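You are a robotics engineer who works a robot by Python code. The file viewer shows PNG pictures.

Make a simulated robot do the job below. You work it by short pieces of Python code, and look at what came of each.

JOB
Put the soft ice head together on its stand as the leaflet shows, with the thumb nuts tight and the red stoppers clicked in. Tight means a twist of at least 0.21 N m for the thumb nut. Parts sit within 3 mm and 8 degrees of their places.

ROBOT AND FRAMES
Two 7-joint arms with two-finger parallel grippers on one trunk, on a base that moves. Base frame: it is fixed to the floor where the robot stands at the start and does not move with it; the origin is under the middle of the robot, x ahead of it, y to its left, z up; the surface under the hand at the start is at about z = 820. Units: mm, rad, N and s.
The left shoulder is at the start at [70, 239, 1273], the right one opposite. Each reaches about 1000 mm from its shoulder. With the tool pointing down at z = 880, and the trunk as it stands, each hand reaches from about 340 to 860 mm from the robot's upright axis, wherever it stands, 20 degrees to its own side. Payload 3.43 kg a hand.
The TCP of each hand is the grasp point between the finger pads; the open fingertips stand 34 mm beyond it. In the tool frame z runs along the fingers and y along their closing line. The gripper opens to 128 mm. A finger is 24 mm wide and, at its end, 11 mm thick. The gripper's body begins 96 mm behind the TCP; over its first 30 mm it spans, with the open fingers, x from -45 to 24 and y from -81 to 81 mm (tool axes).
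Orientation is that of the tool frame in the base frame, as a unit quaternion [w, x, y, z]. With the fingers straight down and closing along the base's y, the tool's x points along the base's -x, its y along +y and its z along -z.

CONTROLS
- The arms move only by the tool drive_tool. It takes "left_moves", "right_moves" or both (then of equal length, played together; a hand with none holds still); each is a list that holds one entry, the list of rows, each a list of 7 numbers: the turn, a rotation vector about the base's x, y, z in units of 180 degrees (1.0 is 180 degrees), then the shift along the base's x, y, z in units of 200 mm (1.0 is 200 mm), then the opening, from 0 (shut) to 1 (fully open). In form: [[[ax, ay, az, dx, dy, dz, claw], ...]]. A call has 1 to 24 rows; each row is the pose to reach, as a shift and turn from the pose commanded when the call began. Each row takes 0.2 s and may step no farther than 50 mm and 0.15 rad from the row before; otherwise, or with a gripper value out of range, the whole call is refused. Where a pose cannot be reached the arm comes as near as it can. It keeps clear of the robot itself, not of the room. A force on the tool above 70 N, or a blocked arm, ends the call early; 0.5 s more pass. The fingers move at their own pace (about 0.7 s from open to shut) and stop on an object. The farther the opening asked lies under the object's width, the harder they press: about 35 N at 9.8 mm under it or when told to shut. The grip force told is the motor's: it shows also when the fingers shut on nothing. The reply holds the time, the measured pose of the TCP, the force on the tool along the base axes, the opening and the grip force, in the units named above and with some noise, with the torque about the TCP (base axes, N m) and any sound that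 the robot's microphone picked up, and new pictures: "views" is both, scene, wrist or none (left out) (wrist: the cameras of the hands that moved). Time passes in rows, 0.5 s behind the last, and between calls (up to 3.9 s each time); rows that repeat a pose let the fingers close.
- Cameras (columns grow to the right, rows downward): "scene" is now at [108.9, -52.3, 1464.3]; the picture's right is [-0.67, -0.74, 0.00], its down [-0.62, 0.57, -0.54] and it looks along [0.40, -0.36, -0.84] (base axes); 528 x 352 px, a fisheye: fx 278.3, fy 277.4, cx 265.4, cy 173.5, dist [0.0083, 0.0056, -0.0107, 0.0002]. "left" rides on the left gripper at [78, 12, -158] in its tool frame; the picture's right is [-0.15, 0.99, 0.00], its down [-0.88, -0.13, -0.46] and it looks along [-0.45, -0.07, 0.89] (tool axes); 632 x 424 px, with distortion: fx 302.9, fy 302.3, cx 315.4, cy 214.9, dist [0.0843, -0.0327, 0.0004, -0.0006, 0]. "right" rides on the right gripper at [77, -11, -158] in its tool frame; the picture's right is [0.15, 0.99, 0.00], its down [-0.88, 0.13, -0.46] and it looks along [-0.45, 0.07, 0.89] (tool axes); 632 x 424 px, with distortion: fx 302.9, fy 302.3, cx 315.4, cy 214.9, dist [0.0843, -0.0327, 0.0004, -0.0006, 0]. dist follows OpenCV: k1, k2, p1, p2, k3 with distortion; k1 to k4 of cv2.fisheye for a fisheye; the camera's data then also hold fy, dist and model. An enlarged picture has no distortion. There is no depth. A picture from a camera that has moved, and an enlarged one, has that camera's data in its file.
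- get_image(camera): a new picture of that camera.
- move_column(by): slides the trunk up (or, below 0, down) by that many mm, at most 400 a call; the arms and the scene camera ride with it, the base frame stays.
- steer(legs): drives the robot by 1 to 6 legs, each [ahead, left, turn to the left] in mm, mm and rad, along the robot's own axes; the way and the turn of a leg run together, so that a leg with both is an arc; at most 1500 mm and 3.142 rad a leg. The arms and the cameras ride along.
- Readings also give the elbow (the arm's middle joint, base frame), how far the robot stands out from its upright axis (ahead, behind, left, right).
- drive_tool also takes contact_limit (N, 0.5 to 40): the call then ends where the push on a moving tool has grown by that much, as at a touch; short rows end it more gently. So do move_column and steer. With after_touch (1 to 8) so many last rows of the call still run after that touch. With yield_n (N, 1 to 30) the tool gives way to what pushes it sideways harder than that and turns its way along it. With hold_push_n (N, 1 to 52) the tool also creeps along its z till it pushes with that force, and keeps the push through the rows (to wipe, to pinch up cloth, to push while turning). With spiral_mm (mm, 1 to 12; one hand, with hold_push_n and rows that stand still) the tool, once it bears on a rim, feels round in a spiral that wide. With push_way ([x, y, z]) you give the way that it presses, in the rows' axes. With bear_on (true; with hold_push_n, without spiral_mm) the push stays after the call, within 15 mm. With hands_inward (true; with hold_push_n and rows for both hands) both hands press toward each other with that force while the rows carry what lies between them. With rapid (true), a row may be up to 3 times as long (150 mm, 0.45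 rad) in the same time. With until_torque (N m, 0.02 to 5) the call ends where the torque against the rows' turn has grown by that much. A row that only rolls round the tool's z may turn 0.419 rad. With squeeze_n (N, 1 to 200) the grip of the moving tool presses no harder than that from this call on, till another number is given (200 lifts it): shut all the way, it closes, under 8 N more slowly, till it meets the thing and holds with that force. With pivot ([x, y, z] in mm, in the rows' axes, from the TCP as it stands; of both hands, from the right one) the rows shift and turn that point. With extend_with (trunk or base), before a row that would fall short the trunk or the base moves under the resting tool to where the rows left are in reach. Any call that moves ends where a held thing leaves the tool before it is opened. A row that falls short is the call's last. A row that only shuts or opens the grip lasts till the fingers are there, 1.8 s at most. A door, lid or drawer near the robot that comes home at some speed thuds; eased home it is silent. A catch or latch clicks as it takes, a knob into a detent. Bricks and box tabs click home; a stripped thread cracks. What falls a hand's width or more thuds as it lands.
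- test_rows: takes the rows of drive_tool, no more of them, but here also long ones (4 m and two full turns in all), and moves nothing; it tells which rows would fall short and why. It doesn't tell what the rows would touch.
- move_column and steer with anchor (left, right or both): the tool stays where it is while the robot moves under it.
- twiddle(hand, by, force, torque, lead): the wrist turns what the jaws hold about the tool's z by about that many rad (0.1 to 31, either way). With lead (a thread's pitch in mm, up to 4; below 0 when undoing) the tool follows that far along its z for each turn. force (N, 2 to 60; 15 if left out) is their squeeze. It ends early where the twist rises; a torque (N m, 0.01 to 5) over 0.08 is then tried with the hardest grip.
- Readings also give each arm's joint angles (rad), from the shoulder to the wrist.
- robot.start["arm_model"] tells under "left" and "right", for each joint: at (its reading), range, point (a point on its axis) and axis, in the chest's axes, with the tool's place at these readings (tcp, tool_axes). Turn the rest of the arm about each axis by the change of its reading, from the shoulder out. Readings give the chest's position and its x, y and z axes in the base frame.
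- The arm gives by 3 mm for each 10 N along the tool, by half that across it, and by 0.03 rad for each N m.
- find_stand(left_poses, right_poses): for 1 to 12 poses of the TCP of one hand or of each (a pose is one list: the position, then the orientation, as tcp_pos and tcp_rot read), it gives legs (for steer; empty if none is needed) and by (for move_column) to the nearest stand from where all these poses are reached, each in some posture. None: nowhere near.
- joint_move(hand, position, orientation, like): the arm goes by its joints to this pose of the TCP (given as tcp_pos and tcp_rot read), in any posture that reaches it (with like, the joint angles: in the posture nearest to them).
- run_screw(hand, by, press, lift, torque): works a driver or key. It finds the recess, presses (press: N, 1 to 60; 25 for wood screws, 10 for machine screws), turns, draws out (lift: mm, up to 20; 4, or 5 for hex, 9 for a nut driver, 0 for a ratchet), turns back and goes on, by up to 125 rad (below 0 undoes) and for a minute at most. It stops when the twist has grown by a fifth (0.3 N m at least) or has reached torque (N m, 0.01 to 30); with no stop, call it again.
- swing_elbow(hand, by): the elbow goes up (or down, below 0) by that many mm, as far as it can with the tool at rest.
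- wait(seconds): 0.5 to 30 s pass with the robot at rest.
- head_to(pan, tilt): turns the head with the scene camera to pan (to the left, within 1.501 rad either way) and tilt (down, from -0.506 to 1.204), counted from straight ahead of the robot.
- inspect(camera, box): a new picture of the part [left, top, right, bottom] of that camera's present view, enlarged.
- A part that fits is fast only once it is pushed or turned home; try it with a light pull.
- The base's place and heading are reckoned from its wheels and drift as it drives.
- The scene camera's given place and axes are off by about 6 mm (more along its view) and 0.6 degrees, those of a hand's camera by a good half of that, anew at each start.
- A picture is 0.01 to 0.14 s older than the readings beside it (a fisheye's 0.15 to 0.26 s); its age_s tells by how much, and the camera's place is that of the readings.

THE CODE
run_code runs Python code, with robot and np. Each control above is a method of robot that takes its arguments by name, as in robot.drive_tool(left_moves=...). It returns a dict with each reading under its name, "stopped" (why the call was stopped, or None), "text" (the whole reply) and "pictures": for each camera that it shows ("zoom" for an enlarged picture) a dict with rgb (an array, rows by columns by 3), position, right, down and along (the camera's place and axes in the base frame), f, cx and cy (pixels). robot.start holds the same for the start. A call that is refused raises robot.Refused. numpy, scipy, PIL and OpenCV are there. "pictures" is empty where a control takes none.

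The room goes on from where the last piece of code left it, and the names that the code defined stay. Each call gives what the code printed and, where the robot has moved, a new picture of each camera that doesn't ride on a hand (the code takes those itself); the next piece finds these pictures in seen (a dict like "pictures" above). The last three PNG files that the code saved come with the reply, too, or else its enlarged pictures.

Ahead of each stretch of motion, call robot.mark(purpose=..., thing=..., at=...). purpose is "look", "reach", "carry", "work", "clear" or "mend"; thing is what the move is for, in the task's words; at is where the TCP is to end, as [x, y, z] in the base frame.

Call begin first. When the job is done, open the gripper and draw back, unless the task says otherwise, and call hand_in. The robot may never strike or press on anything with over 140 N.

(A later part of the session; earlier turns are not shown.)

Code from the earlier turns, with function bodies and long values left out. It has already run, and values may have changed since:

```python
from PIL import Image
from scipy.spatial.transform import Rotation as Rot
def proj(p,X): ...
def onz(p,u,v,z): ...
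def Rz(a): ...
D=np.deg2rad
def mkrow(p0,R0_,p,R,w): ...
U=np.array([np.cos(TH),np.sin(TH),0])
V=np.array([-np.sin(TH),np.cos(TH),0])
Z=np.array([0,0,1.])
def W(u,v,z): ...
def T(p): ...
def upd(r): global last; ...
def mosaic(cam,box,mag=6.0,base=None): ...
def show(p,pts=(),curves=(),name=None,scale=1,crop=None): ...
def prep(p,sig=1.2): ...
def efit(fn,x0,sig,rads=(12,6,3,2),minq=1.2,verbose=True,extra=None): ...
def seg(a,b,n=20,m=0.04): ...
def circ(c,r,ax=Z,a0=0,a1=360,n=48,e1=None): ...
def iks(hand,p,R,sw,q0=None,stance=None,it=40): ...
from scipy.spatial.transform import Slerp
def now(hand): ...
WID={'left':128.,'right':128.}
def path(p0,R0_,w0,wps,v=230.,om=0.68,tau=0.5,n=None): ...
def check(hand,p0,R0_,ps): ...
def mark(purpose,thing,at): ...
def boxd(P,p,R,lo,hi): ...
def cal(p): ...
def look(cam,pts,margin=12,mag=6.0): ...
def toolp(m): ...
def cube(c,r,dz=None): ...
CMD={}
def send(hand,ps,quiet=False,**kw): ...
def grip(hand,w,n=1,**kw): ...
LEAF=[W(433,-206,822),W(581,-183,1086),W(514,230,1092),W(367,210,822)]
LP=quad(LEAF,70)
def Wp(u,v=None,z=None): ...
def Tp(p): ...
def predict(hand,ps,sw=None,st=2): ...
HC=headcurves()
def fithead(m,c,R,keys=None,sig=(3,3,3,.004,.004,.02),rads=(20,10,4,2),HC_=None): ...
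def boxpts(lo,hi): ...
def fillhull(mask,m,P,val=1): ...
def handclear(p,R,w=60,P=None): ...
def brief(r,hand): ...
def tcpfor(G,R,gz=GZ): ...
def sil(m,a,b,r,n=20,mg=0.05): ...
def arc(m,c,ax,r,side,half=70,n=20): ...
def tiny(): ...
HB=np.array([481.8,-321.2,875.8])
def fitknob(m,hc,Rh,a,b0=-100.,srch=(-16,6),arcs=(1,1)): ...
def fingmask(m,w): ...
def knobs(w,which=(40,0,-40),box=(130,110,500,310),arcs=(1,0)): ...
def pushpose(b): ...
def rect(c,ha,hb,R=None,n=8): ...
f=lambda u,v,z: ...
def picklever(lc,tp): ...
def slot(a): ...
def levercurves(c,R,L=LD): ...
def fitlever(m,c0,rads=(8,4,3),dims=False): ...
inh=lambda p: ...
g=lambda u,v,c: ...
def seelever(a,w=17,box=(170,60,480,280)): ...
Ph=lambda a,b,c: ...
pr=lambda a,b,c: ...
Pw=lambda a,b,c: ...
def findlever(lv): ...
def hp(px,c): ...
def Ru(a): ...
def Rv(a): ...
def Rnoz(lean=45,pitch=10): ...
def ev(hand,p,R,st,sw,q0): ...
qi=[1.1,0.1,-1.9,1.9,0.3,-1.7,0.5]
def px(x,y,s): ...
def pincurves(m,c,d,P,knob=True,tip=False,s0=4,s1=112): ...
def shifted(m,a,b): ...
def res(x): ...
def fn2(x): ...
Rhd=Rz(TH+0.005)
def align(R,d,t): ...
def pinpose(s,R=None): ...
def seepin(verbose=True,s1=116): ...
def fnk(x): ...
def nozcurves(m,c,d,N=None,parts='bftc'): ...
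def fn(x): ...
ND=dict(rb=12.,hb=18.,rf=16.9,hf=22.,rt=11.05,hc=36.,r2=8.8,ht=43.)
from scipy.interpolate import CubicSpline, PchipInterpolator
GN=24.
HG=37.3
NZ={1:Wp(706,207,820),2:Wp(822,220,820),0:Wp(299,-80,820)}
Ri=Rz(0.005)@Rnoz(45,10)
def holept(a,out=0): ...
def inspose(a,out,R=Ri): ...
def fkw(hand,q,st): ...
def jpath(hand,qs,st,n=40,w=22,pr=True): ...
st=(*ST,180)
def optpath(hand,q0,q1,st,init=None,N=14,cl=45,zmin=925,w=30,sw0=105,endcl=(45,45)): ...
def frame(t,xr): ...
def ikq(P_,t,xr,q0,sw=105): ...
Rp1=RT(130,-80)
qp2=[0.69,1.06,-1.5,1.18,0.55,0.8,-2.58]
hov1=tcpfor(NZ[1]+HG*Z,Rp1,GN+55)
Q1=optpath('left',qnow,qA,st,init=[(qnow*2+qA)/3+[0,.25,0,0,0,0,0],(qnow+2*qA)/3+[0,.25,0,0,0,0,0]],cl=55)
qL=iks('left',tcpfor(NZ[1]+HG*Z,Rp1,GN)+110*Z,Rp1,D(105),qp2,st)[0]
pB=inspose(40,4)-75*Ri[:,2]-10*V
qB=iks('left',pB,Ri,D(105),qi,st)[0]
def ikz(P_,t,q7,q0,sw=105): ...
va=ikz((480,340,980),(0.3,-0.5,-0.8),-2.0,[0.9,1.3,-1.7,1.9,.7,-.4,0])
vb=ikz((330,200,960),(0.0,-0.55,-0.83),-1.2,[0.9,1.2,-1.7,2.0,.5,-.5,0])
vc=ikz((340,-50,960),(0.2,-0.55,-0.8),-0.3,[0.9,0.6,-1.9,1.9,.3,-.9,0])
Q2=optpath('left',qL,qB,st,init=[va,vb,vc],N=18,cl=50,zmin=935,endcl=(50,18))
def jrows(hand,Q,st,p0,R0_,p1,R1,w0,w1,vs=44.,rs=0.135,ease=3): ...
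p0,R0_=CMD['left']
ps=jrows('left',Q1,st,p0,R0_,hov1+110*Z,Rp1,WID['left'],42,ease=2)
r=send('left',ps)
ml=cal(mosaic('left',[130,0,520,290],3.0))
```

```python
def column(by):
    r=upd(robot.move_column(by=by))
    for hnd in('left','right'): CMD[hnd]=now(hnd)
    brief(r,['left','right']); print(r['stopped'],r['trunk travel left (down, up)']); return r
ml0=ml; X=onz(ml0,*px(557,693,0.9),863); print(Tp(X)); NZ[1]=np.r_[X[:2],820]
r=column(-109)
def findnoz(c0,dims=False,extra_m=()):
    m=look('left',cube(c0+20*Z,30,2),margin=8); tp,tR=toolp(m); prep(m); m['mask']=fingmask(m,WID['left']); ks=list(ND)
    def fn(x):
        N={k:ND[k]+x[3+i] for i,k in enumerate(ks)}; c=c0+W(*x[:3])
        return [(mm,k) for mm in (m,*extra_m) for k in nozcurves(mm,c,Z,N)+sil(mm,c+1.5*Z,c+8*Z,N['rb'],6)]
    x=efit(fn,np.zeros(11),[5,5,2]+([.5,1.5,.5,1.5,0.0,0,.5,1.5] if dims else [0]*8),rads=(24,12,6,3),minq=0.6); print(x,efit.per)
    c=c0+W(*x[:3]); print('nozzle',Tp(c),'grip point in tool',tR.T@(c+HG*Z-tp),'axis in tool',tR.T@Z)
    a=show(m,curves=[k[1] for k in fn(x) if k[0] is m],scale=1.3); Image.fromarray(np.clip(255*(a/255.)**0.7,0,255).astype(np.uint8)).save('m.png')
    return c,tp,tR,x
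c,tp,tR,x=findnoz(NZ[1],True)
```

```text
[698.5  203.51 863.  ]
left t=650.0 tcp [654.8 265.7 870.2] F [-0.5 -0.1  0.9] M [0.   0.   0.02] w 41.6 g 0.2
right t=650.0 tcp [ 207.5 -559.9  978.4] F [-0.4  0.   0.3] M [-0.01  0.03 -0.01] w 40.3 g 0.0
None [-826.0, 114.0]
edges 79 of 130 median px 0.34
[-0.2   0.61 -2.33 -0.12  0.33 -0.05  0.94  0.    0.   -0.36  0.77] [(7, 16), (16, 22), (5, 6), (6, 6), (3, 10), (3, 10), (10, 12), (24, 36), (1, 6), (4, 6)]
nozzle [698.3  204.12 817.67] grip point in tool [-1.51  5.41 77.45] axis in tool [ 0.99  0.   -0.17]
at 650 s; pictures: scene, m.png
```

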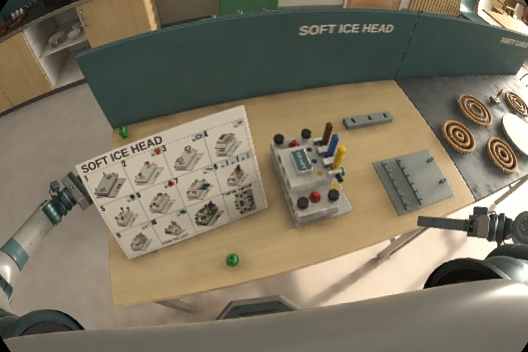

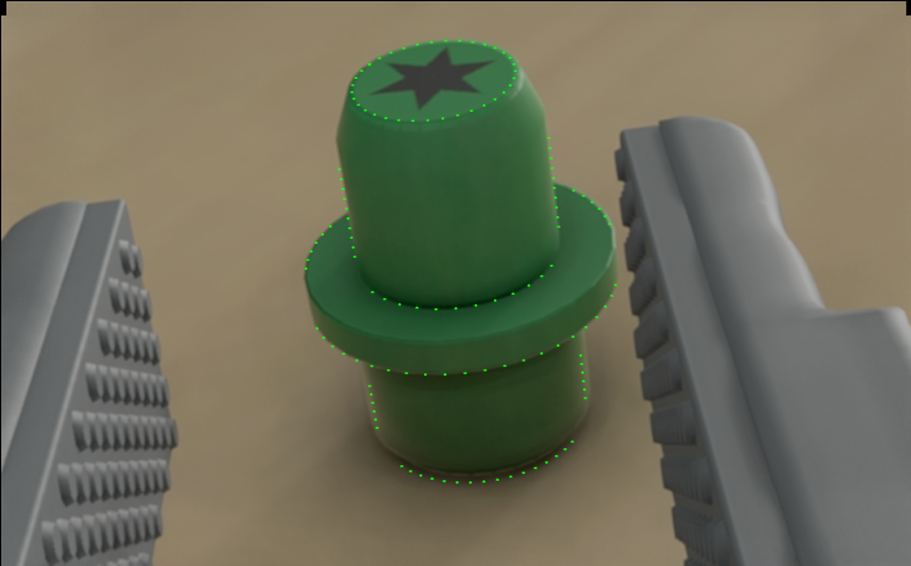

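```python
m=look('left',cube(c+20*Z,26,2),margin=2); tp,tR=toolp(m); prep(m); m['mask']=fingmask(m,41); prep(ml0); ml0['mask']=fingmask(ml0,41); mnz=m
ND=dict(rb=12.4,hb=17.,rf=16.9,hf=21.5,rt=11.0,hc=36.5,r2=8.5,ht=42.5); ks=list(ND)
def nozcurves(m,c,d,N=None,parts='bftc'):
    N=N or ND; o=[]; e=np.array(m['position'])-c; P=lambda h: c+d*h
    if 'b' in parts: o+=[arc(m,P(1.2),d,N['rb'],1,60,16)]+sil(m,P(1.5),P(9),N['rb'],8)
    if 'f' in parts: o+=[arc(m,P(N['hb']+.2),d,N['rf']-.1,1,75,22),circ(P(N['hf']-.2),N['rf']-.1,d,a0=92,a1=125,n=8,e1=e),circ(P(N['hf']-.2),N['rf']-.1,d,a0=-125,a1=-92,n=8,e1=e)]
    if 'F' in parts: o+=[arc(m,P(N['hf']-.2),d,N['rf']-.2,1,75,22)]
    if 't' in parts: o+=sil(m,P(N['hf']+1),P(N['hc']),N['rt'],10)+[arc(m,P(N['hf']),d,N['rt'],1,60,12)]
    if 'c' in parts: o+=[circ(P(N['ht']),N['r2'],d,n=36)]
    return o
def fn(x):
    N={k:ND[k]+x[3+i] for i,k in enumerate(ks)}; cc=c+W(*x[:3])
    return [(m,k) for k in nozcurves(m,cc,Z,N,'bfFtc')]+[(ml0,k) for k in nozcurves(ml0,cc,Z,N,'ftc')]
x=efit(fn,np.r_[0,0,1.5,np.zeros(8)],[3,3,1,.5,1.5,.5,1.5,0.1,0,.5,1.5],rads=(10,6,3),minq=0.4); print(x,efit.per,{k:round(ND[k]+x[3+i],2) for i,k in enumerate(ks)})
cc=c+W(*x[:3]); print(Tp(cc),tR.T@(cc-tp))
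a=show(m,scale=2); Image.fromarray(np.clip(255*(a/255.)**0.6,0,255).astype(np.uint8)).save('z.png')
a=show(m,curves=[k[1] for k in fn(x) if k[0] is m],scale=1.5); Image.fromarray(np.clip(255*(a/255.)**0.7,0,255).astype(np.uint8)).save('m.png')
```

```text
edges 167 of 266 median px 0.41
[ 1.02 -1.18 -0.32 -0.4   0.72 -0.02  0.77  0.06  0.    0.01  0.79] [(10, 16), (2, 8), (4, 8), (18, 22), (5, 8), (6, 8), (14, 22), (5, 10), (7, 10), (11, 12), (22, 36), (7, 22), (5, 8), (7, 8), (1, 10), (8, 10), (10, 12), (25, 36)] {'rb': np.float64(12.0), 'hb': np.float64(17.72), 'rf': np.float64(16.88), 'hf': np.float64(22.27), 'rt': np.float64(11.06), 'hc': np.float64(36.5), 'r2': np.float64(8.51), 'ht': np.float64(43.29)}
[699.33 202.95 817.35] [-38.3    5.34  85.46]
at 650 s; pictures: z.png, m.png
```

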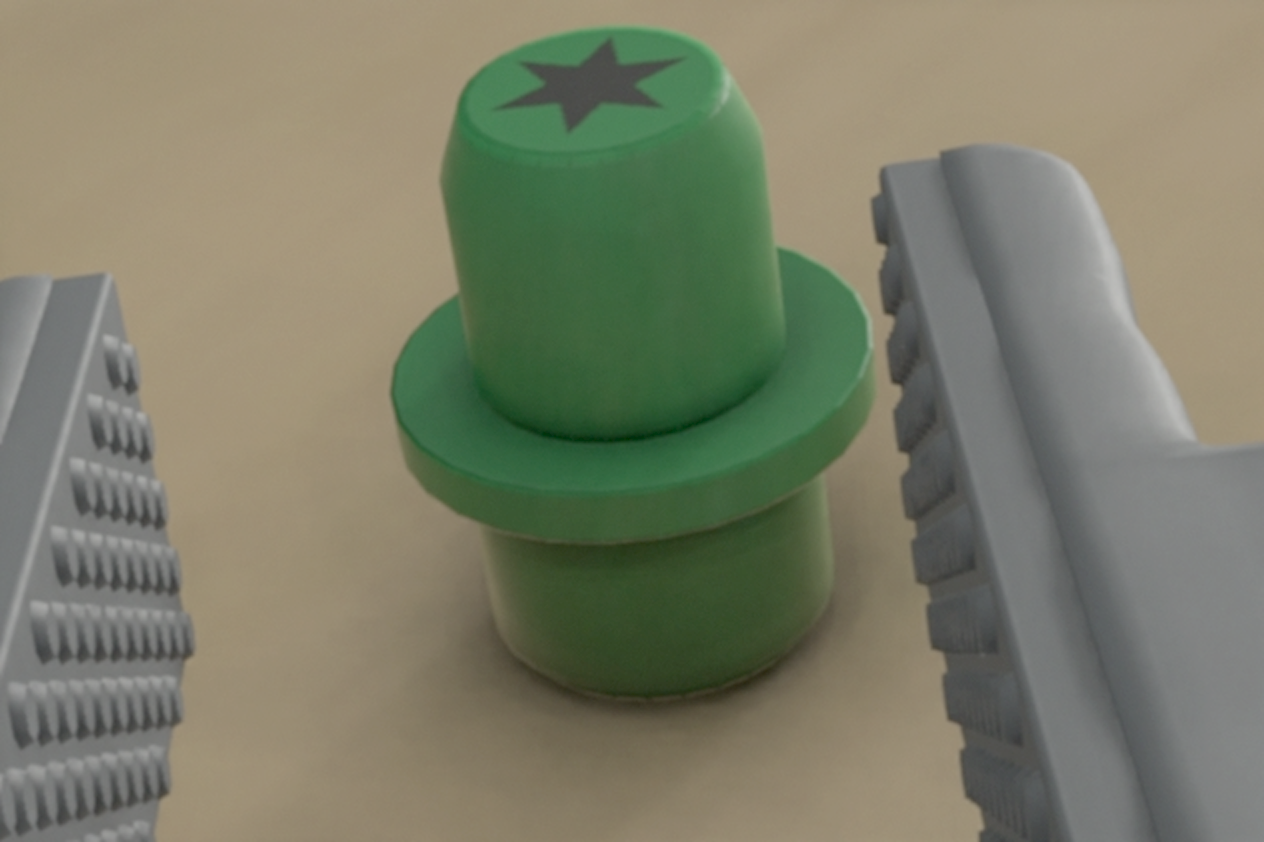

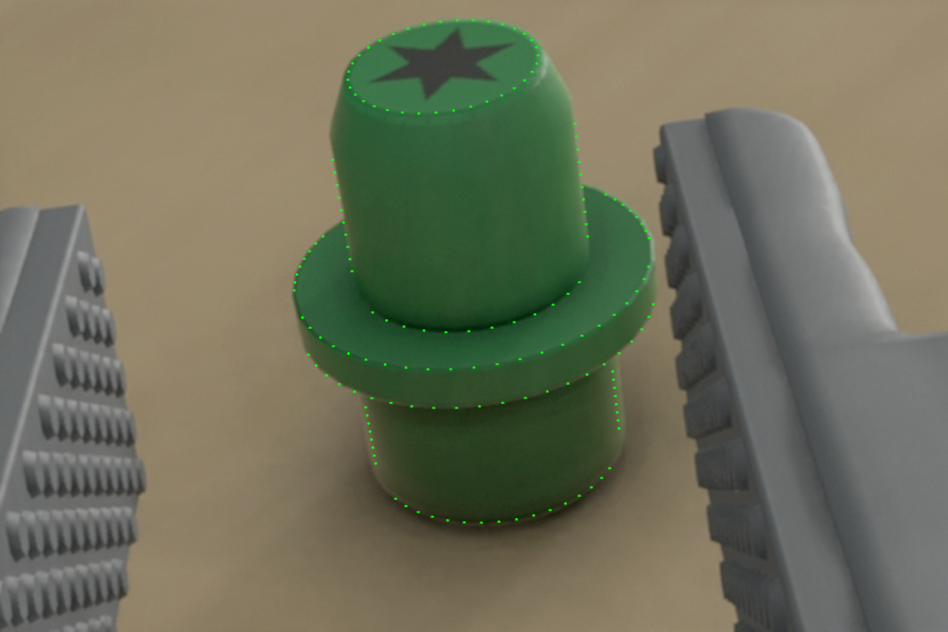

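```python
ND=dict(rb=12.45,hb=16.8,rf=16.9,hf=21.3,rt=11.05,hc=35.5,r2=8.5,ht=42.3); HG=36.6
def approachnoz(cc,tp,tR,Rw,w=33):
    p0,R0_=CMD['left']; tgt=tcpfor(cc+HG*Z,Rw,GN); dl=tgt-tp; Rc_=Rw@tR.T@R0_; lat=dl-tR[:,2]*(dl@tR[:,2]); print(tR.T@dl)
    ps=path(p0,R0_,WID['left'],[(p0+lat+tR[:,2]*12,Rc_,w+2,60),(p0+dl,Rc_,w,80)],tau=0.3); return send('left',ps)
def fitnoz(m,c0,d0,sig=(2,2,1,0,0),parts='bfFtc',rads=(14,8,3)):
    prep(m); e1=np.cross(d0,U); e1/=np.linalg.norm(e1); e2=np.cross(d0,e1)
    def mk(x):
        d=d0+x[3]*e1+x[4]*e2; d=d/np.linalg.norm(d); return c0+W(*x[:3])+HG*(d0-d),d
    def fn(x): return [(m,k) for k in nozcurves(m,*mk(x),None,parts)]
    x=efit(fn,np.zeros(5),sig,rads=rads,minq=0.4); print(x*[1,1,1,1e3,1e3],efit.per); return (*mk(x),[k[1] for k in fn(x)])
def bright(a,name='m.png',g=0.7): Image.fromarray(np.clip(255*(a/255.)**g,0,255).astype(np.uint8)).save(name)
c1=cc+0.97*Z
r=approachnoz(c1,tp,tR,Rp1)
m=look('left',cube(c1+20*Z,26,2),margin=6); tp,tR=toolp(m); m['mask']=fingmask(m,33)
c2,d2,cs=fitnoz(m,c1,Z); print(Tp(c2),'grip point in tool',tR.T@(c2+HG*Z-tp),tR.T@Z)
bright(show(m,curves=cs,scale=1.2))
```

```text
[-1.26  5.45 55.  ]
left t=651.7 tcp [686.2 220.4 858.5] F [0.3 0.4 0.3] M [ 0.01 -0.02 -0.01] w 34.1 g 0.1
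edges 66 of 160 median px 0.59
[0.68 1.25 1.25 0.   0.  ] [(11, 16), (2, 8), (4, 8), (11, 22), (3, 8), (0, 8), (5, 22), (8, 10), (2, 10), (7, 12), (13, 36)]
[700.01 204.19 819.57] grip point in tool [ 0.4  -0.46 22.57] [ 0.99  0.   -0.17]
at 652 s; pictures: scene, m.png
```

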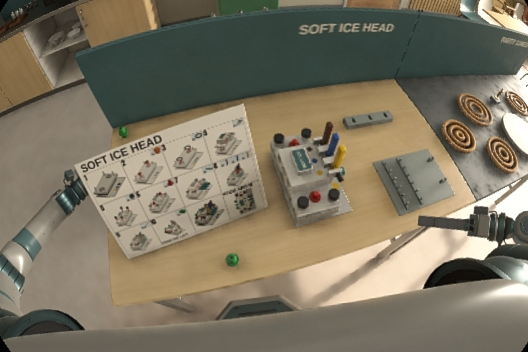

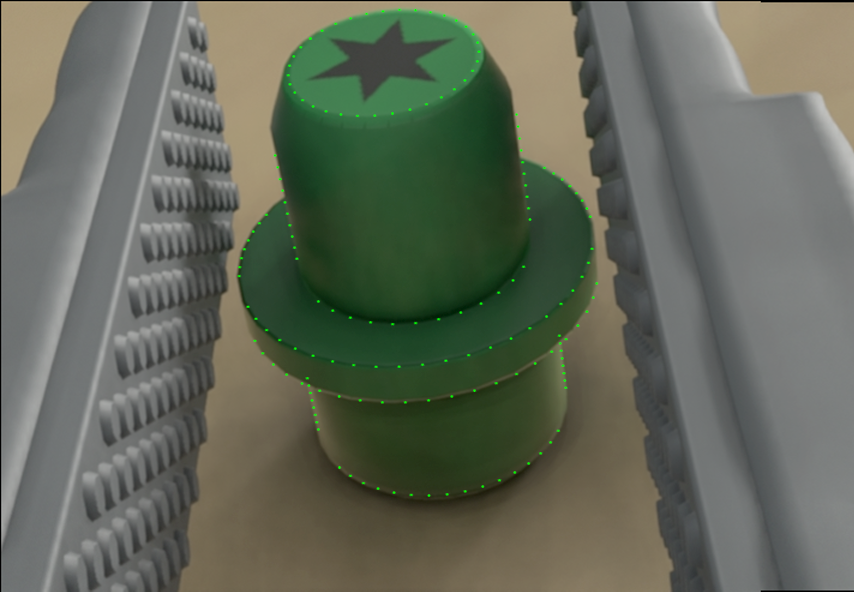

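```python
NC=tR.T@(c2-tp); NA=tR.T@Z
r=grip('left',8)
m=look('left',cube(c1+20*Z,26,2),margin=6); tp,tR=toolp(m); m['mask']=fingmask(m,20)
c3,d3,cs=fitnoz(m,tp+tR@NC,tR@NA,(1,1,0.5,.02,.02)); print('in tool',tR.T@(c3+HG*d3-tp),tR.T@d3); a=show(m,curves=cs,scale=1.)
if 19<r['left_gripper_width']<23:
    mark('carry','green nozzle',inspose(40,-16.8))
    r=column(109)
    tp,tR=now('left'); m=look('left',cube(tp+tR@(NC+20*NA),26,2),margin=6); tp,tR=toolp(m); m['mask']=fingmask(m,20)
    c3,d3,cs=fitnoz(m,tp+tR@NC,tR@NA,(1,1,0.5,.02,.02)); print('in tool',tR.T@(c3+HG*d3-tp),tR.T@d3); b=show(m,curves=cs,scale=1.)
    hh=min(a.shape[0],b.shape[0]); a=np.hstack([a[:hh],b[:hh]])
bright(a); print(r['left_joint angles'])
```

```text
left t=653.1 tcp [685.2 222.6 859.9] F [ 1.3 -0.5  0. ] M [ 0.04 -0.01  0.  ] w 20.3 g 35.4
edges 43 of 160 median px 0.48
[ -0.56  -0.29   0.41 -50.54 -30.52] [(3, 16), (3, 8), (0, 8), (8, 22), (0, 8), (0, 8), (6, 22), (0, 10), (0, 10), (6, 12), (17, 36)]
in tool [ 0.77  0.16 22.37] [ 0.99  0.01 -0.11]
left t=655.0 tcp [685.4 222.5 966.9] F [ 0.1 -0.6 -0.1] M [-0.    0.01  0.07] w 20.3 g 35.3
right t=655.0 tcp [ 207.7 -560.4 1085.7] F [-0.  -0.2  0.4] M [-0.02 -0.02  0.02] w 40.3 g 0.1
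None [-935.0, 5.0]
edges 38 of 160 median px 0.24
[ -0.71   0.22   0.85 -37.45 -31.06] [(3, 16), (4, 8), (0, 8), (6, 22), (0, 8), (0, 8), (8, 22), (0, 10), (0, 10), (4, 12), (13, 36)]
in tool [ 1.13 -0.05 21.81] [ 0.99  0.   -0.12]
[0.412, 0.867, -0.864, 1.112, -0.098, 0.696, -2.201]
at 655 s; pictures: scene, m.png
```

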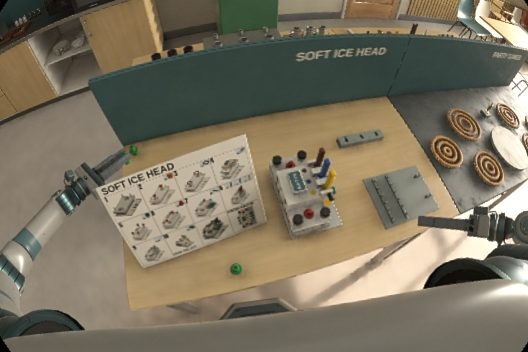

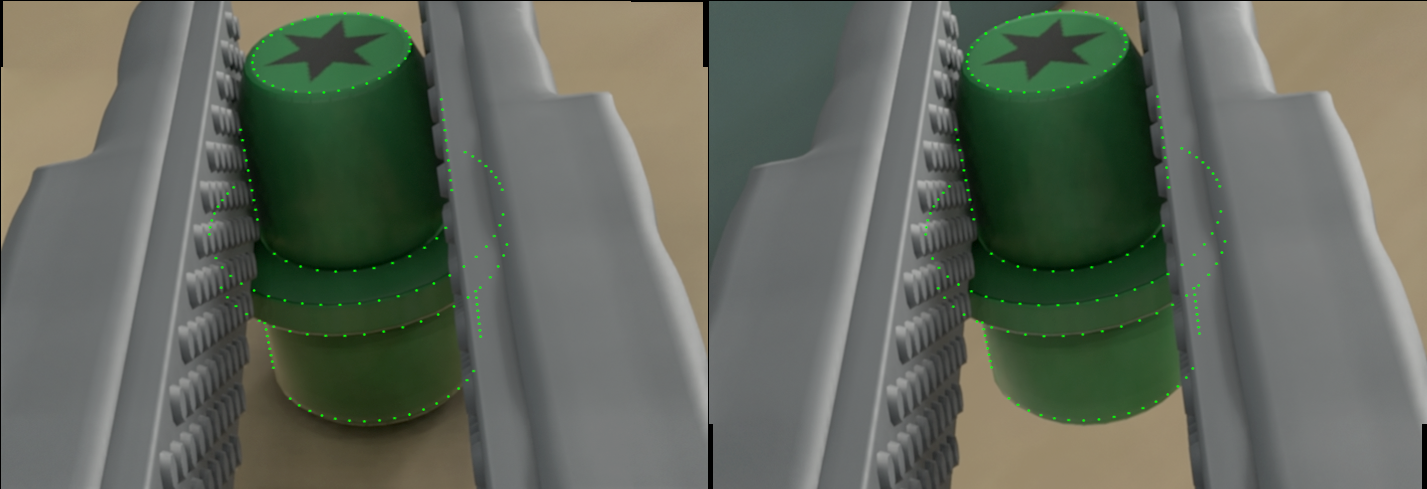

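```python
def innoz(pr=True,sig=(1,1,0.5,.08,.08)):
    global NC,NA
    tp,tR=now('left'); m=look('left',cube(tp+tR@(NC+20*NA),26,2),margin=6); tp,tR=toolp(m); m['mask']=fingmask(m,21.5); prep(m)
    G0=NC+HG*NA
    def mk(x):
        d=NA+np.array([0,x[3],x[4]]); d/=np.linalg.norm(d); return G0+x[:3]-HG*d,d
    def fn(x):
        c,d=mk(x); return [(m,k) for k in nozcurves(m,tp+tR@c,tR@d,None,'bfFtc')]
    x=efit(fn,np.zeros(5),[1,.6,1,.02,.08],rads=(12,7,4,3),minq=0.3); NC,NA=mk(x); print(x,efit.sd,efit.per); print('grip pt',NC+HG*NA,'axis',NA*1000,'base',NC)
    return m,[k[1] for k in fn(x)]
NC=tR.T@(c3-tp); NA=tR.T@d3
m,cs=innoz(); m,cs=innoz(); bright(show(m,curves=cs,scale=2))
```

```text
edges 51 of 160 median px 0.26
[ 0.16 -0.04 -0.29 -0.    0.  ] [0.11 0.06 0.22 0.   0.  ] [(2, 16), (6, 8), (0, 8), (9, 22), (0, 8), (0, 8), (8, 22), (0, 10), (0, 10), (8, 12), (18, 36)]
grip pt [ 1.29 -0.09 21.52] axis [ 992.49   -0.98 -122.31] base [-35.04  -0.05  26.  ]
edges 53 of 160 median px 0.25
[ 0.06 -0.05 -0.12 -0.    0.  ] [0.12 0.06 0.22 0.   0.  ] [(5, 16), (6, 8), (0, 8), (9, 22), (0, 8), (0, 8), (10, 22), (0, 10), (0, 10), (7, 12), (16, 36)]
grip pt [ 1.35 -0.14 21.4 ] axis [ 992.73   -3.82 -120.3 ] base [-34.98  -0.    25.81]
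at 655 s; pictures: m.png
```

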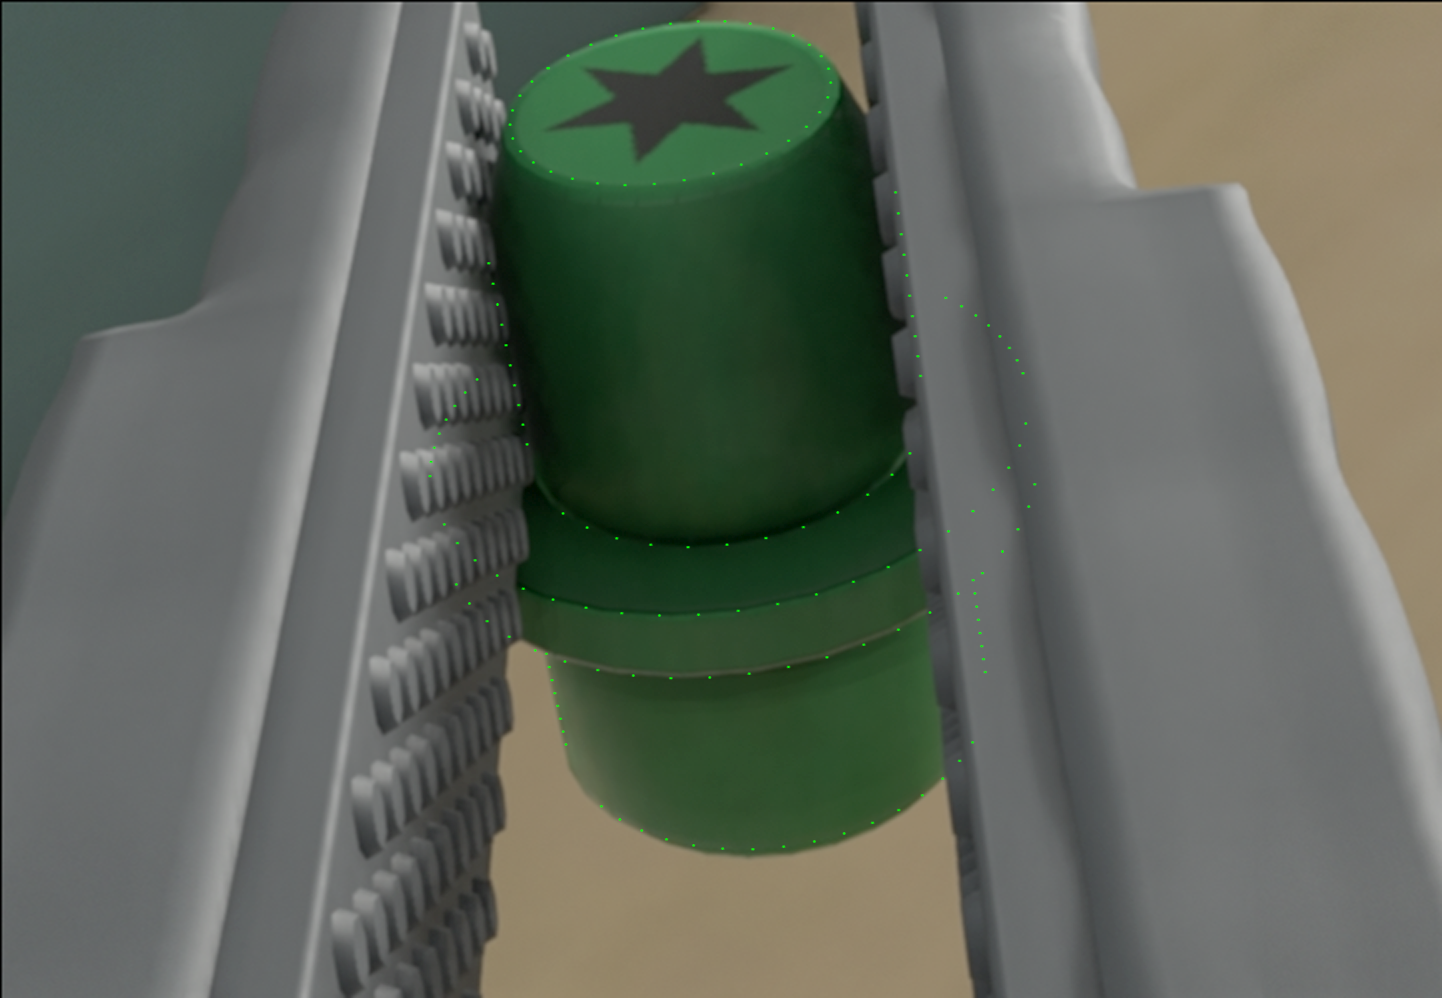

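```python
NA=np.array([NA[0],-0.002,NA[2]]); NA/=np.linalg.norm(NA); B_=Rhd[:,1]
def Rnz(): return align(Rz(0.005)@Rnoz(45,8),NA,B_)
def npose(a,out,R): return holept(a,out)-R@NC
def carryrows(a,Q,out=7):
    R=Rnz(); ph=npose(a,out,R); pb=ph-70*R[:,2]-6*V; p0,R0_=CMD['left']
    ps=jrows('left',Q,st,p0,R0_,pb,R,8,8,ease=2)
    ps=ps[:-2]+[(ph+(pb-ph)*f,R,8) for f in(0.93,0.62,0.34,0.14,0.03,0)]
    return ps
ps=carryrows(40,Q2); p0,R0_=CMD['left']; print(len(ps),check('left',p0,R0_,ps))
for i,(p,R,w) in enumerate(ps):
    pp,RR=(p0,R0_) if i==0 else ps[i-1][:2]
    print(i,Tp(p).round(),Tp(p+R@NC).round(),'%.0f %.3f'%(np.linalg.norm(p-pp),Rot.from_matrix(R@RR.T).magnitude()),{k:int(v) for k,v in handclear(p,R,10).items()},boxd(LP,p+R@NC,R,[0,-17,-20],[43,17,17]).round())
for sw in(60,80,105): predict('left',ps,sw)
tiny()
```

```text
37 every row is in reach
0 [685. 226. 967.] [697. 211. 928.] 5 0.044 {'fing': 136, 'body': 87, 'cam': 97, 'wrist': 102} 195.0
1 [686. 236. 966.] [695. 221. 926.] 11 0.088 {'fing': 137, 'body': 88, 'cam': 105, 'wrist': 102} 198.0
2 [685. 251. 964.] [691. 236. 924.] 15 0.133 {'fing': 138, 'body': 89, 'cam': 115, 'wrist': 103} 202.0
3 [680. 266. 961.] [684. 250. 921.] 15 0.133 {'fing': 139, 'body': 91, 'cam': 122, 'wrist': 103} 203.0
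4 [673. 279. 958.] [674. 262. 918.] 15 0.133 {'fing': 139, 'body': 92, 'cam': 126, 'wrist': 103} 201.0
5 [663. 291. 954.] [661. 273. 914.] 16 0.133 {'fing': 136, 'body': 87, 'cam': 128, 'wrist': 103} 193.0
6 [650. 301. 950.] [645. 282. 912.] 17 0.133 {'fing': 132, 'body': 82, 'cam': 130, 'wrist': 102} 185.0
7 [634. 310. 946.] [627. 290. 909.] 18 0.133 {'fing': 127, 'body': 77, 'cam': 132, 'wrist': 101} 174.0
8 [616. 317. 943.] [606. 295. 907.] 20 0.133 {'fing': 123, 'body': 72, 'cam': 133, 'wrist': 100} 161.0
9 [595. 323. 939.] [582. 299. 905.] 22 0.133 {'fing': 118, 'body': 67, 'cam': 133, 'wrist': 100} 147.0
10 [571. 326. 937.] [557. 301. 904.] 24 0.133 {'fing': 112, 'body': 62, 'cam': 133, 'wrist': 99} 131.0
11 [545. 328. 934.] [529. 301. 904.] 26 0.133 {'fing': 106, 'body': 58, 'cam': 133, 'wrist': 99} 114.0
12 [516. 327. 932.] [498. 300. 904.] 29 0.133 {'fing': 99, 'body': 57, 'cam': 132, 'wrist': 99} 96.0
13 [485. 325. 931.] [467. 296. 905.] 31 0.133 {'fing': 90, 'body': 58, 'cam': 131, 'wrist': 100} 80.0
14 [453. 321. 931.] [433. 291. 907.] 33 0.133 {'fing': 79, 'body': 62, 'cam': 130, 'wrist': 101} 66.0
15 [419. 313. 931.] [398. 283. 909.] 35 0.133 {'fing': 66, 'body': 67, 'cam': 128, 'wrist': 102} 52.0
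16 [385. 303. 931.] [363. 271. 910.] 36 0.133 {'fing': 56, 'body': 71, 'cam': 125, 'wrist': 103} 51.0
17 [350. 281. 931.] [328. 249. 912.] 41 0.130 {'fing': 56, 'body': 70, 'cam': 117, 'wrist': 99} 60.0
18 [328. 244. 931.] [305. 212. 913.] 43 0.090 {'fing': 53, 'body': 59, 'cam': 101, 'wrist': 90} 59.0
19 [323. 202. 931.] [300. 169. 913.] 43 0.034 {'fing': 56, 'body': 60, 'cam': 78, 'wrist': 85} 62.0
20 [327. 159. 931.] [305. 126. 913.] 43 0.021 {'fing': 58, 'body': 63, 'cam': 55, 'wrist': 89} 64.0
21 [335. 116. 931.] [314.  83. 912.] 43 0.034 {'fing': 56, 'body': 66, 'cam': 54, 'wrist': 93} 62.0
22 [342.  73. 931.] [323.  40. 911.] 43 0.045 {'fing': 55, 'body': 70, 'cam': 60, 'wrist': 99} 60.0
23 [348.  31. 931.] [330.  -3. 910.] 43 0.053 {'fing': 54, 'body': 77, 'cam': 70, 'wrist': 107} 59.0
24 [353. -12. 931.] [337. -47. 909.] 43 0.063 {'fing': 56, 'body': 86, 'cam': 82, 'wrist': 118} 59.0
25 [357. -55. 931.] [344. -90. 908.] 43 0.080 {'fing': 57, 'body': 96, 'cam': 98, 'wrist': 130} 60.0
26 [364. -98. 931.] [ 355. -134.  908.] 43 0.107 {'fing': 56, 'body': 107, 'cam': 115, 'wrist': 143} 58.0
27 [ 376. -136.  934.] [ 372. -172.  911.] 40 0.132 {'fing': 51, 'body': 115, 'cam': 130, 'wrist': 152} 51.0
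28 [ 393. -163.  939.] [ 395. -200.  917.] 33 0.133 {'fing': 42, 'body': 119, 'cam': 139, 'wrist': 156} 41.0
29 [ 413. -184.  947.] [ 420. -221.  926.] 30 0.133 {'fing': 32, 'body': 120, 'cam': 145, 'wrist': 155} 29.0
30 [ 436. -200.  957.] [ 447. -238.  939.] 29 0.133 {'fing': 21, 'body': 120, 'cam': 147, 'wrist': 151} 17.0
31 [ 460. -215.  967.] [ 476. -252.  951.] 30 0.133 {'fing': 13, 'body': 115, 'cam': 144, 'wrist': 143} 16.0
32 [ 476. -215.  951.] [ 491. -253.  936.] 22 0.000 {'fing': 8, 'body': 95, 'cam': 123, 'wrist': 122} 13.0
33 [ 489. -216.  938.] [ 505. -254.  922.] 19 0.000 {'fing': 7, 'body': 76, 'cam': 105, 'wrist': 104} 11.0
34 [ 499. -216.  928.] [ 515. -254.  912.] 14 0.000 {'fing': 5, 'body': 63, 'cam': 91, 'wrist': 90} 14.0
35 [ 505. -216.  922.] [ 520. -254.  907.] 8 0.000 {'fing': 5, 'body': 56, 'cam': 84, 'wrist': 83} 19.0
36 [ 506. -217.  921.] [ 521. -254.  906.] 2 0.000 {'fing': 5, 'body': 54, 'cam': 82, 'wrist': 81} 21.0
  predicted clear {'upper': 108, 'fore': 107, 'fing': 5, 'body': 54, 'cam': 55, 'wrist': 81} joint margin (-0.48, 5) end q [ 0.56  0.16 -1.43  1.71 -3.34  1.49  3.09]
  predicted clear {'upper': 71, 'fore': 81, 'fing': 5, 'body': 54, 'cam': 55, 'wrist': 81} joint margin (-0.39, 7) end q [ 0.8   0.15 -1.73  1.71 -3.16  1.52  3.37]
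  predicted clear {'upper': 95, 'fore': 102, 'fing': 5, 'body': 54, 'cam': 55, 'wrist': 81} joint margin (0.16, 7) end q [ 1.07  0.06 -2.08  1.71  0.2  -1.49  0.59]
at 655 s; pictures: scene, none.png
```

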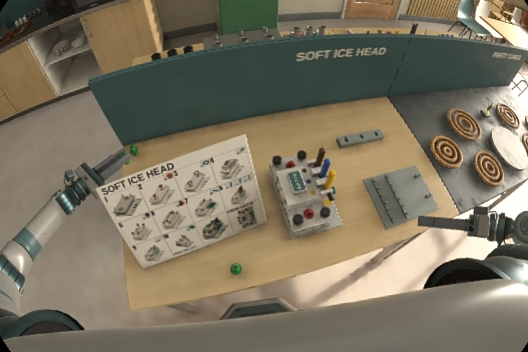

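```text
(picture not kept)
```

```python
def carryrows(a,Q,out=7,back=38):
    R=Rnz(); ph=npose(a,out,R); pb=ph-70*R[:,2]-5*V; ph=ph-back*R[:,2]; p0,R0_=CMD['left']
    ps=jrows('left',Q,st,p0,R0_,pb,R,8,8,ease=2)
    return ps[:-2]+[(ph+(pb-ph)*f,R,8) for f in(0.9,0.4,0.1,0)]
ps=carryrows(40,Q2); p0,R0_=CMD['left']
t=robot.test_rows(left_moves=[[mkrow(p0,R0_,*x) for x in ps[:18]]])['text']; print(t)
if 'every row' in t:
    r=send('left',ps[:18]); print(r['left_joint angles'],Tp(r['left_elbow']))
    p0,R0_=CMD['left']; t=robot.test_rows(left_moves=[[mkrow(p0,R0_,*x) for x in ps[18:]]])['text']; print(t)
    q=np.array(r['left_joint angles'])
    if 'every row' in t and not r['stopped'] and q[5]<0 and abs(q[4])<2:
        r=send('left',ps[18:]); print(r['left_joint angles'],Tp(r['left_elbow']))
        mh=cal(mosaic('left',[150,40,490,285])); tp,tR=toolp(mh)
        bright(show(mh,curves=[circ(holept(a),12.9,B_) for a in(-40,0,40)]+nozcurves(mh,tp+tR@NC,tR@NA)+[seg(LEAF[0],LEAF[1],60)],scale=0.65))
```

```text
every row is in reach
left t=659.5 tcp [350.7 282.4 933.2] F [0.6 0.  0.4] M [-0.03 -0.01  0.01] w 20.3 g 35.0
[1.218, 1.323, -2.131, 2.096, 1.131, -0.775, -1.201] [ 244.38  537.03 1391.8 ]
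every row is in reach
left t=664.0 tcp [ 480.1 -211.4  948.5] F [ 0.1 -0.3  0.2] M [ 0.05 -0.04 -0.03] w 20.3 g 35.4
[0.932, 0.127, -1.885, 1.822, 0.084, -1.623, 0.401] [ 419.13  129.62 1190.3 ]
at 664 s; pictures: scene, m.png
```

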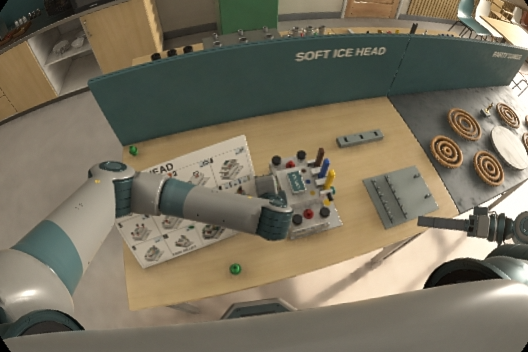

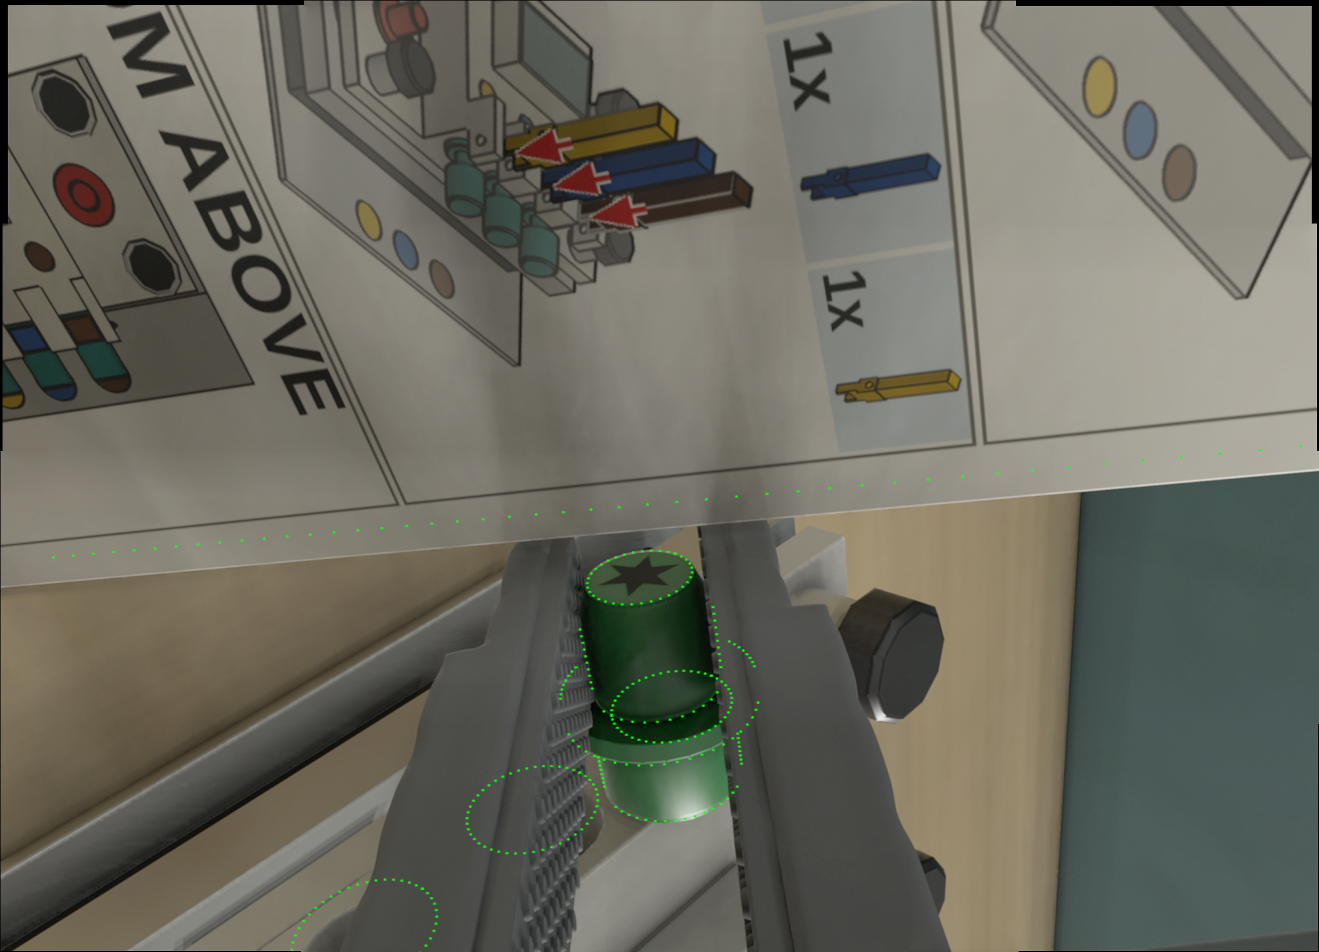

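```python
ms=look('scene',np.vstack([Wp(HB)+boxpts((-130,-85,0),(130,150,70))@Rhd.T]),margin=2)
show(ms,name='z.png',scale=1.4)
mh=cal(mosaic('left',[170,150,490,330])); tp,tR=toolp(mh)
HP=lambda a,b,c: Wp(HB)+Rhd@[a,b,c]
cs=[circ(holept(a),12.9,B_) for a in(-40,0,40)]+[seg(HP(-59.5,59.7,48.3),HP(59.5,59.7,48.3),40),seg(HP(-125,59.7,0),HP(125,59.7,0),60),seg(HP(59.5,59.7,12),HP(125,59.7,12),20),seg(HP(124.7,59.7,12),HP(124.7,0,12),20),seg(HP(124.7,59.7,12),HP(124.7,59.7,0),6),circ(HP(105,42,46.2),15),seg(HP(59.5,59.7,48.3),HP(59.5,-30,48.3),30)]+[Wp(HB)+HC[k]@Rhd.T for k in('lab-1','lab1','labf','labb')]
bright(show(mh,curves=cs,scale=0.7))
```

```text
at 664 s; pictures: z.png, m.png
```

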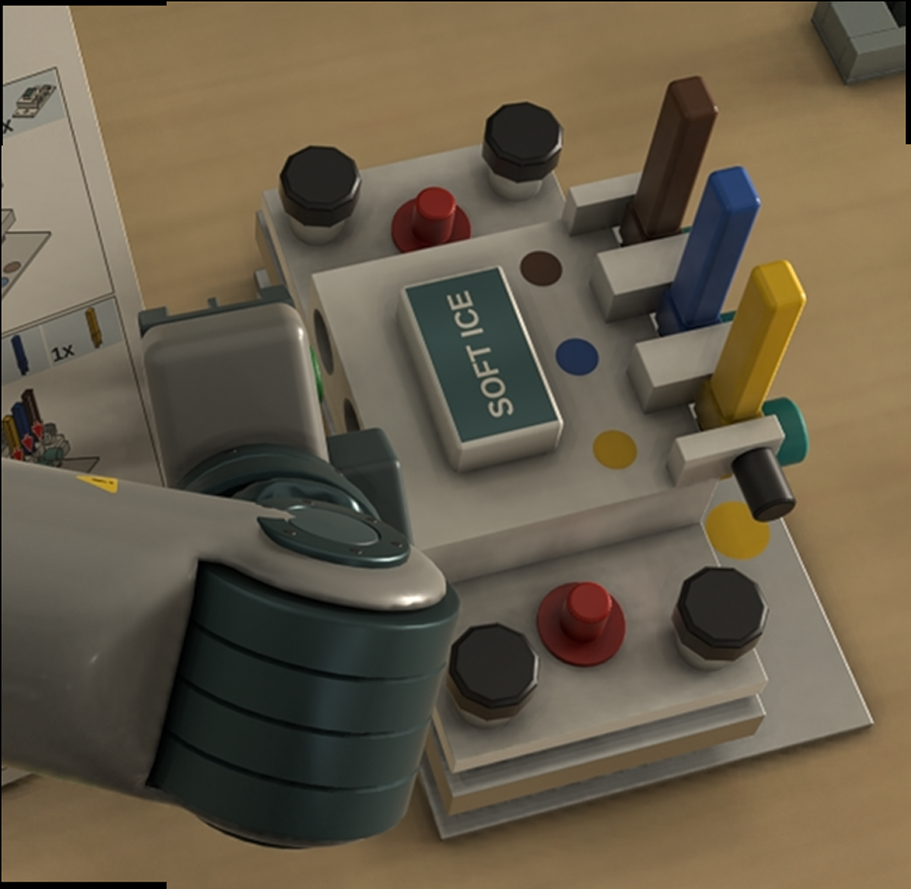

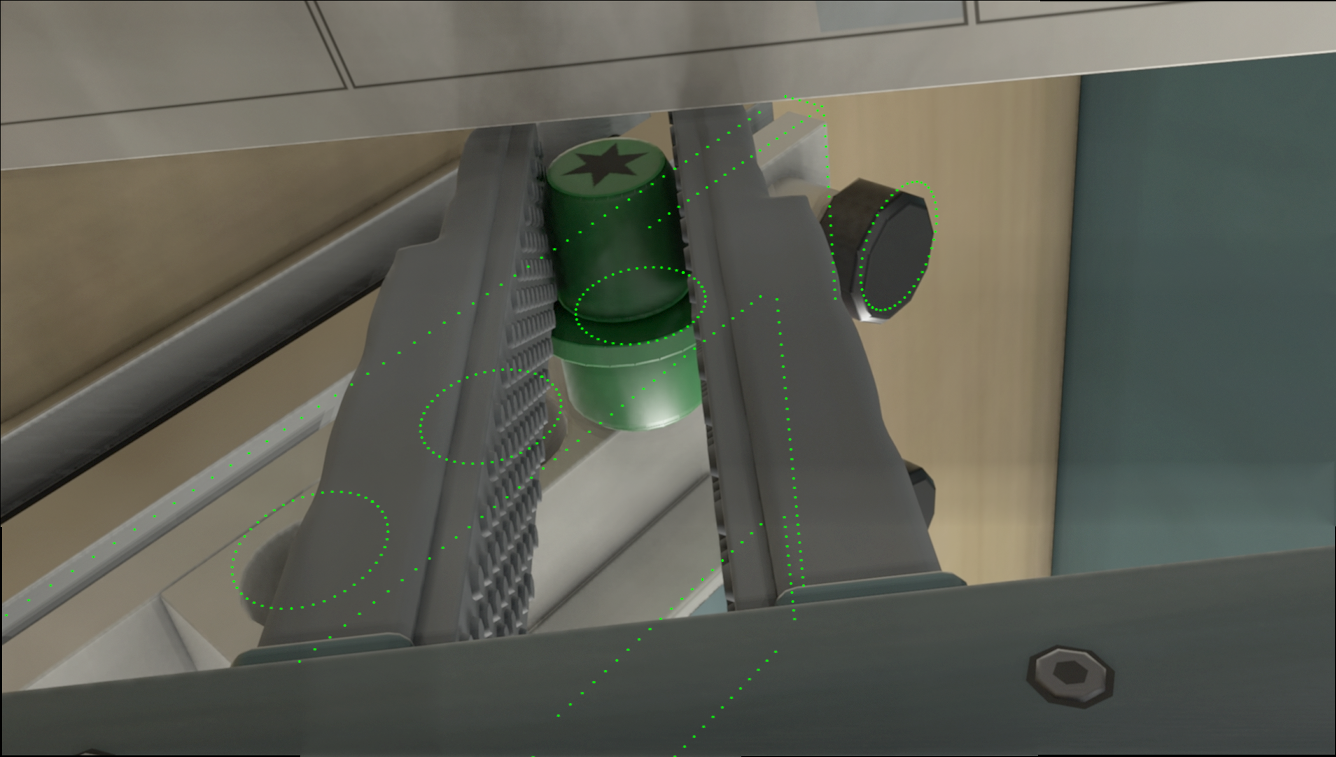

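```python
Ls=lambda a,b,n=14: seg(a,b,n,.05)
LF={'h%d'%a:circ([a,59.7,29.8],12.9,[0,1,0],n=60,e1=np.array([0,0,1.])) for a in(-40,0,40)}
LF.update(top=Ls([-59.5,59.7,48.3],[59.5,59.7,48.3],60),bot=Ls([-125,59.7,0],[125,59.7,0],90),seam=Ls([-124,59.7,12],[124,59.7,12],90),fv=Ls([-59.5,59.7,12],[-59.5,59.7,48.3],20),bv=Ls([59.5,59.7,12],[59.5,59.7,48.3],20),fe=Ls([-59.5,59.7,12],[-59.5,20,12],20),
  e1=Ls([124.7,59.7,12],[124.7,30,12],12),e2=Ls([124.7,59.7,12],[124.7,59.7,0],8),e3=Ls([-124.7,59.7,12],[-124.7,0,12],20),e4=Ls([-124.7,59.7,12],[-124.7,59.7,0],8),bt=Ls([59.5,59.7,48.3],[59.5,0,48.3],20),ft=Ls([-59.5,59.7,48.3],[-59.5,0,48.3],20))
for k in('lab-1','lab1','labf','labb'): LF[k]=HC[k]
DONE=[]; HOFF=np.array([0,-4.,0])
def seeface(a,w=21,held=True,edge=3.5,sig=(2,2,2,.003,.003,.003),rads=(16,8,4,2)):
    global HOFF
    m=cal(mosaic('left',[150,120,490,310])); tp,tR=toolp(m); prep(m); mk=fingmask(m,w).astype(np.uint8)
    if held:
        for h0,h1,r_ in((0,17,13),(16.5,22,17.4),(21,43,11.6)): fillhull(mk,m,np.vstack([circ(tp+tR@(NC+h_*NA),r_,tR@NA) for h_ in(h0,h1)]),0)
    for aa in DONE:
        for h0,h1,r_ in((0,5,18),(4,26,12)): fillhull(mk,m,np.vstack([circ(holept(aa,h_)+W(*HOFF),r_,B_) for h_ in(h0,h1)]),0)
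    e0=LEAF[0]-(edge+1)*V; e1=LEAF[1]-(edge+1)*V; fillhull(mk,m,np.array([e0,e1,e1+60*V,e0+60*V]),0); m['mask']=mk>0
    keys=[k for k in LF if not(k[0]=='h' and int(k[1:]) in DONE)]
    c,R,cs=fithead(m,Wp(HB)+W(*HOFF),Rhd,keys=keys,sig=sig,rads=rads,HC_=LF); HOFF=T(c-Wp(HB)); print({k:p for k,p in zip(keys,efit.per) if p[0]})
    b=R.T@(tp+tR@NC-c)-[a,59.7,29.8]; print('base end from hole',b,'axis mrad',(R.T@tR@NA)[[0,2]]*1e3)
    cs=[k[m['mask'][tuple(np.clip(proj(m,k).round().astype(int),0,[mk.shape[1]-1,mk.shape[0]-1]).T[::-1])]] for k in cs]
    bright(show(m,curves=[k for k in cs if len(k)]+(nozcurves(m,tp+tR@NC,tR@NA) if held else []),scale=0.7)); return m,c,R,b,tp,tR
m,hc,Rh,b,tp,tR=seeface(40)
```

```text
edges 50 of 632 median px 0.19
head [ 480.69 -324.77  877.18] yaw 0.29 tilt mrad [-0.73 -2.78] sd [0.16 0.22 0.31 2.5  1.35 1.44]
{'h-40': (1, 60), 'h0': (5, 60), 'bot': (19, 90), 'seam': (9, 90), 'fv': (8, 20), 'fe': (2, 20), 'e1': (6, 12)}
base end from hole [-25.98  14.67  26.3 ] axis mrad [0.27 1.51]
at 664 s; pictures: m.png
```

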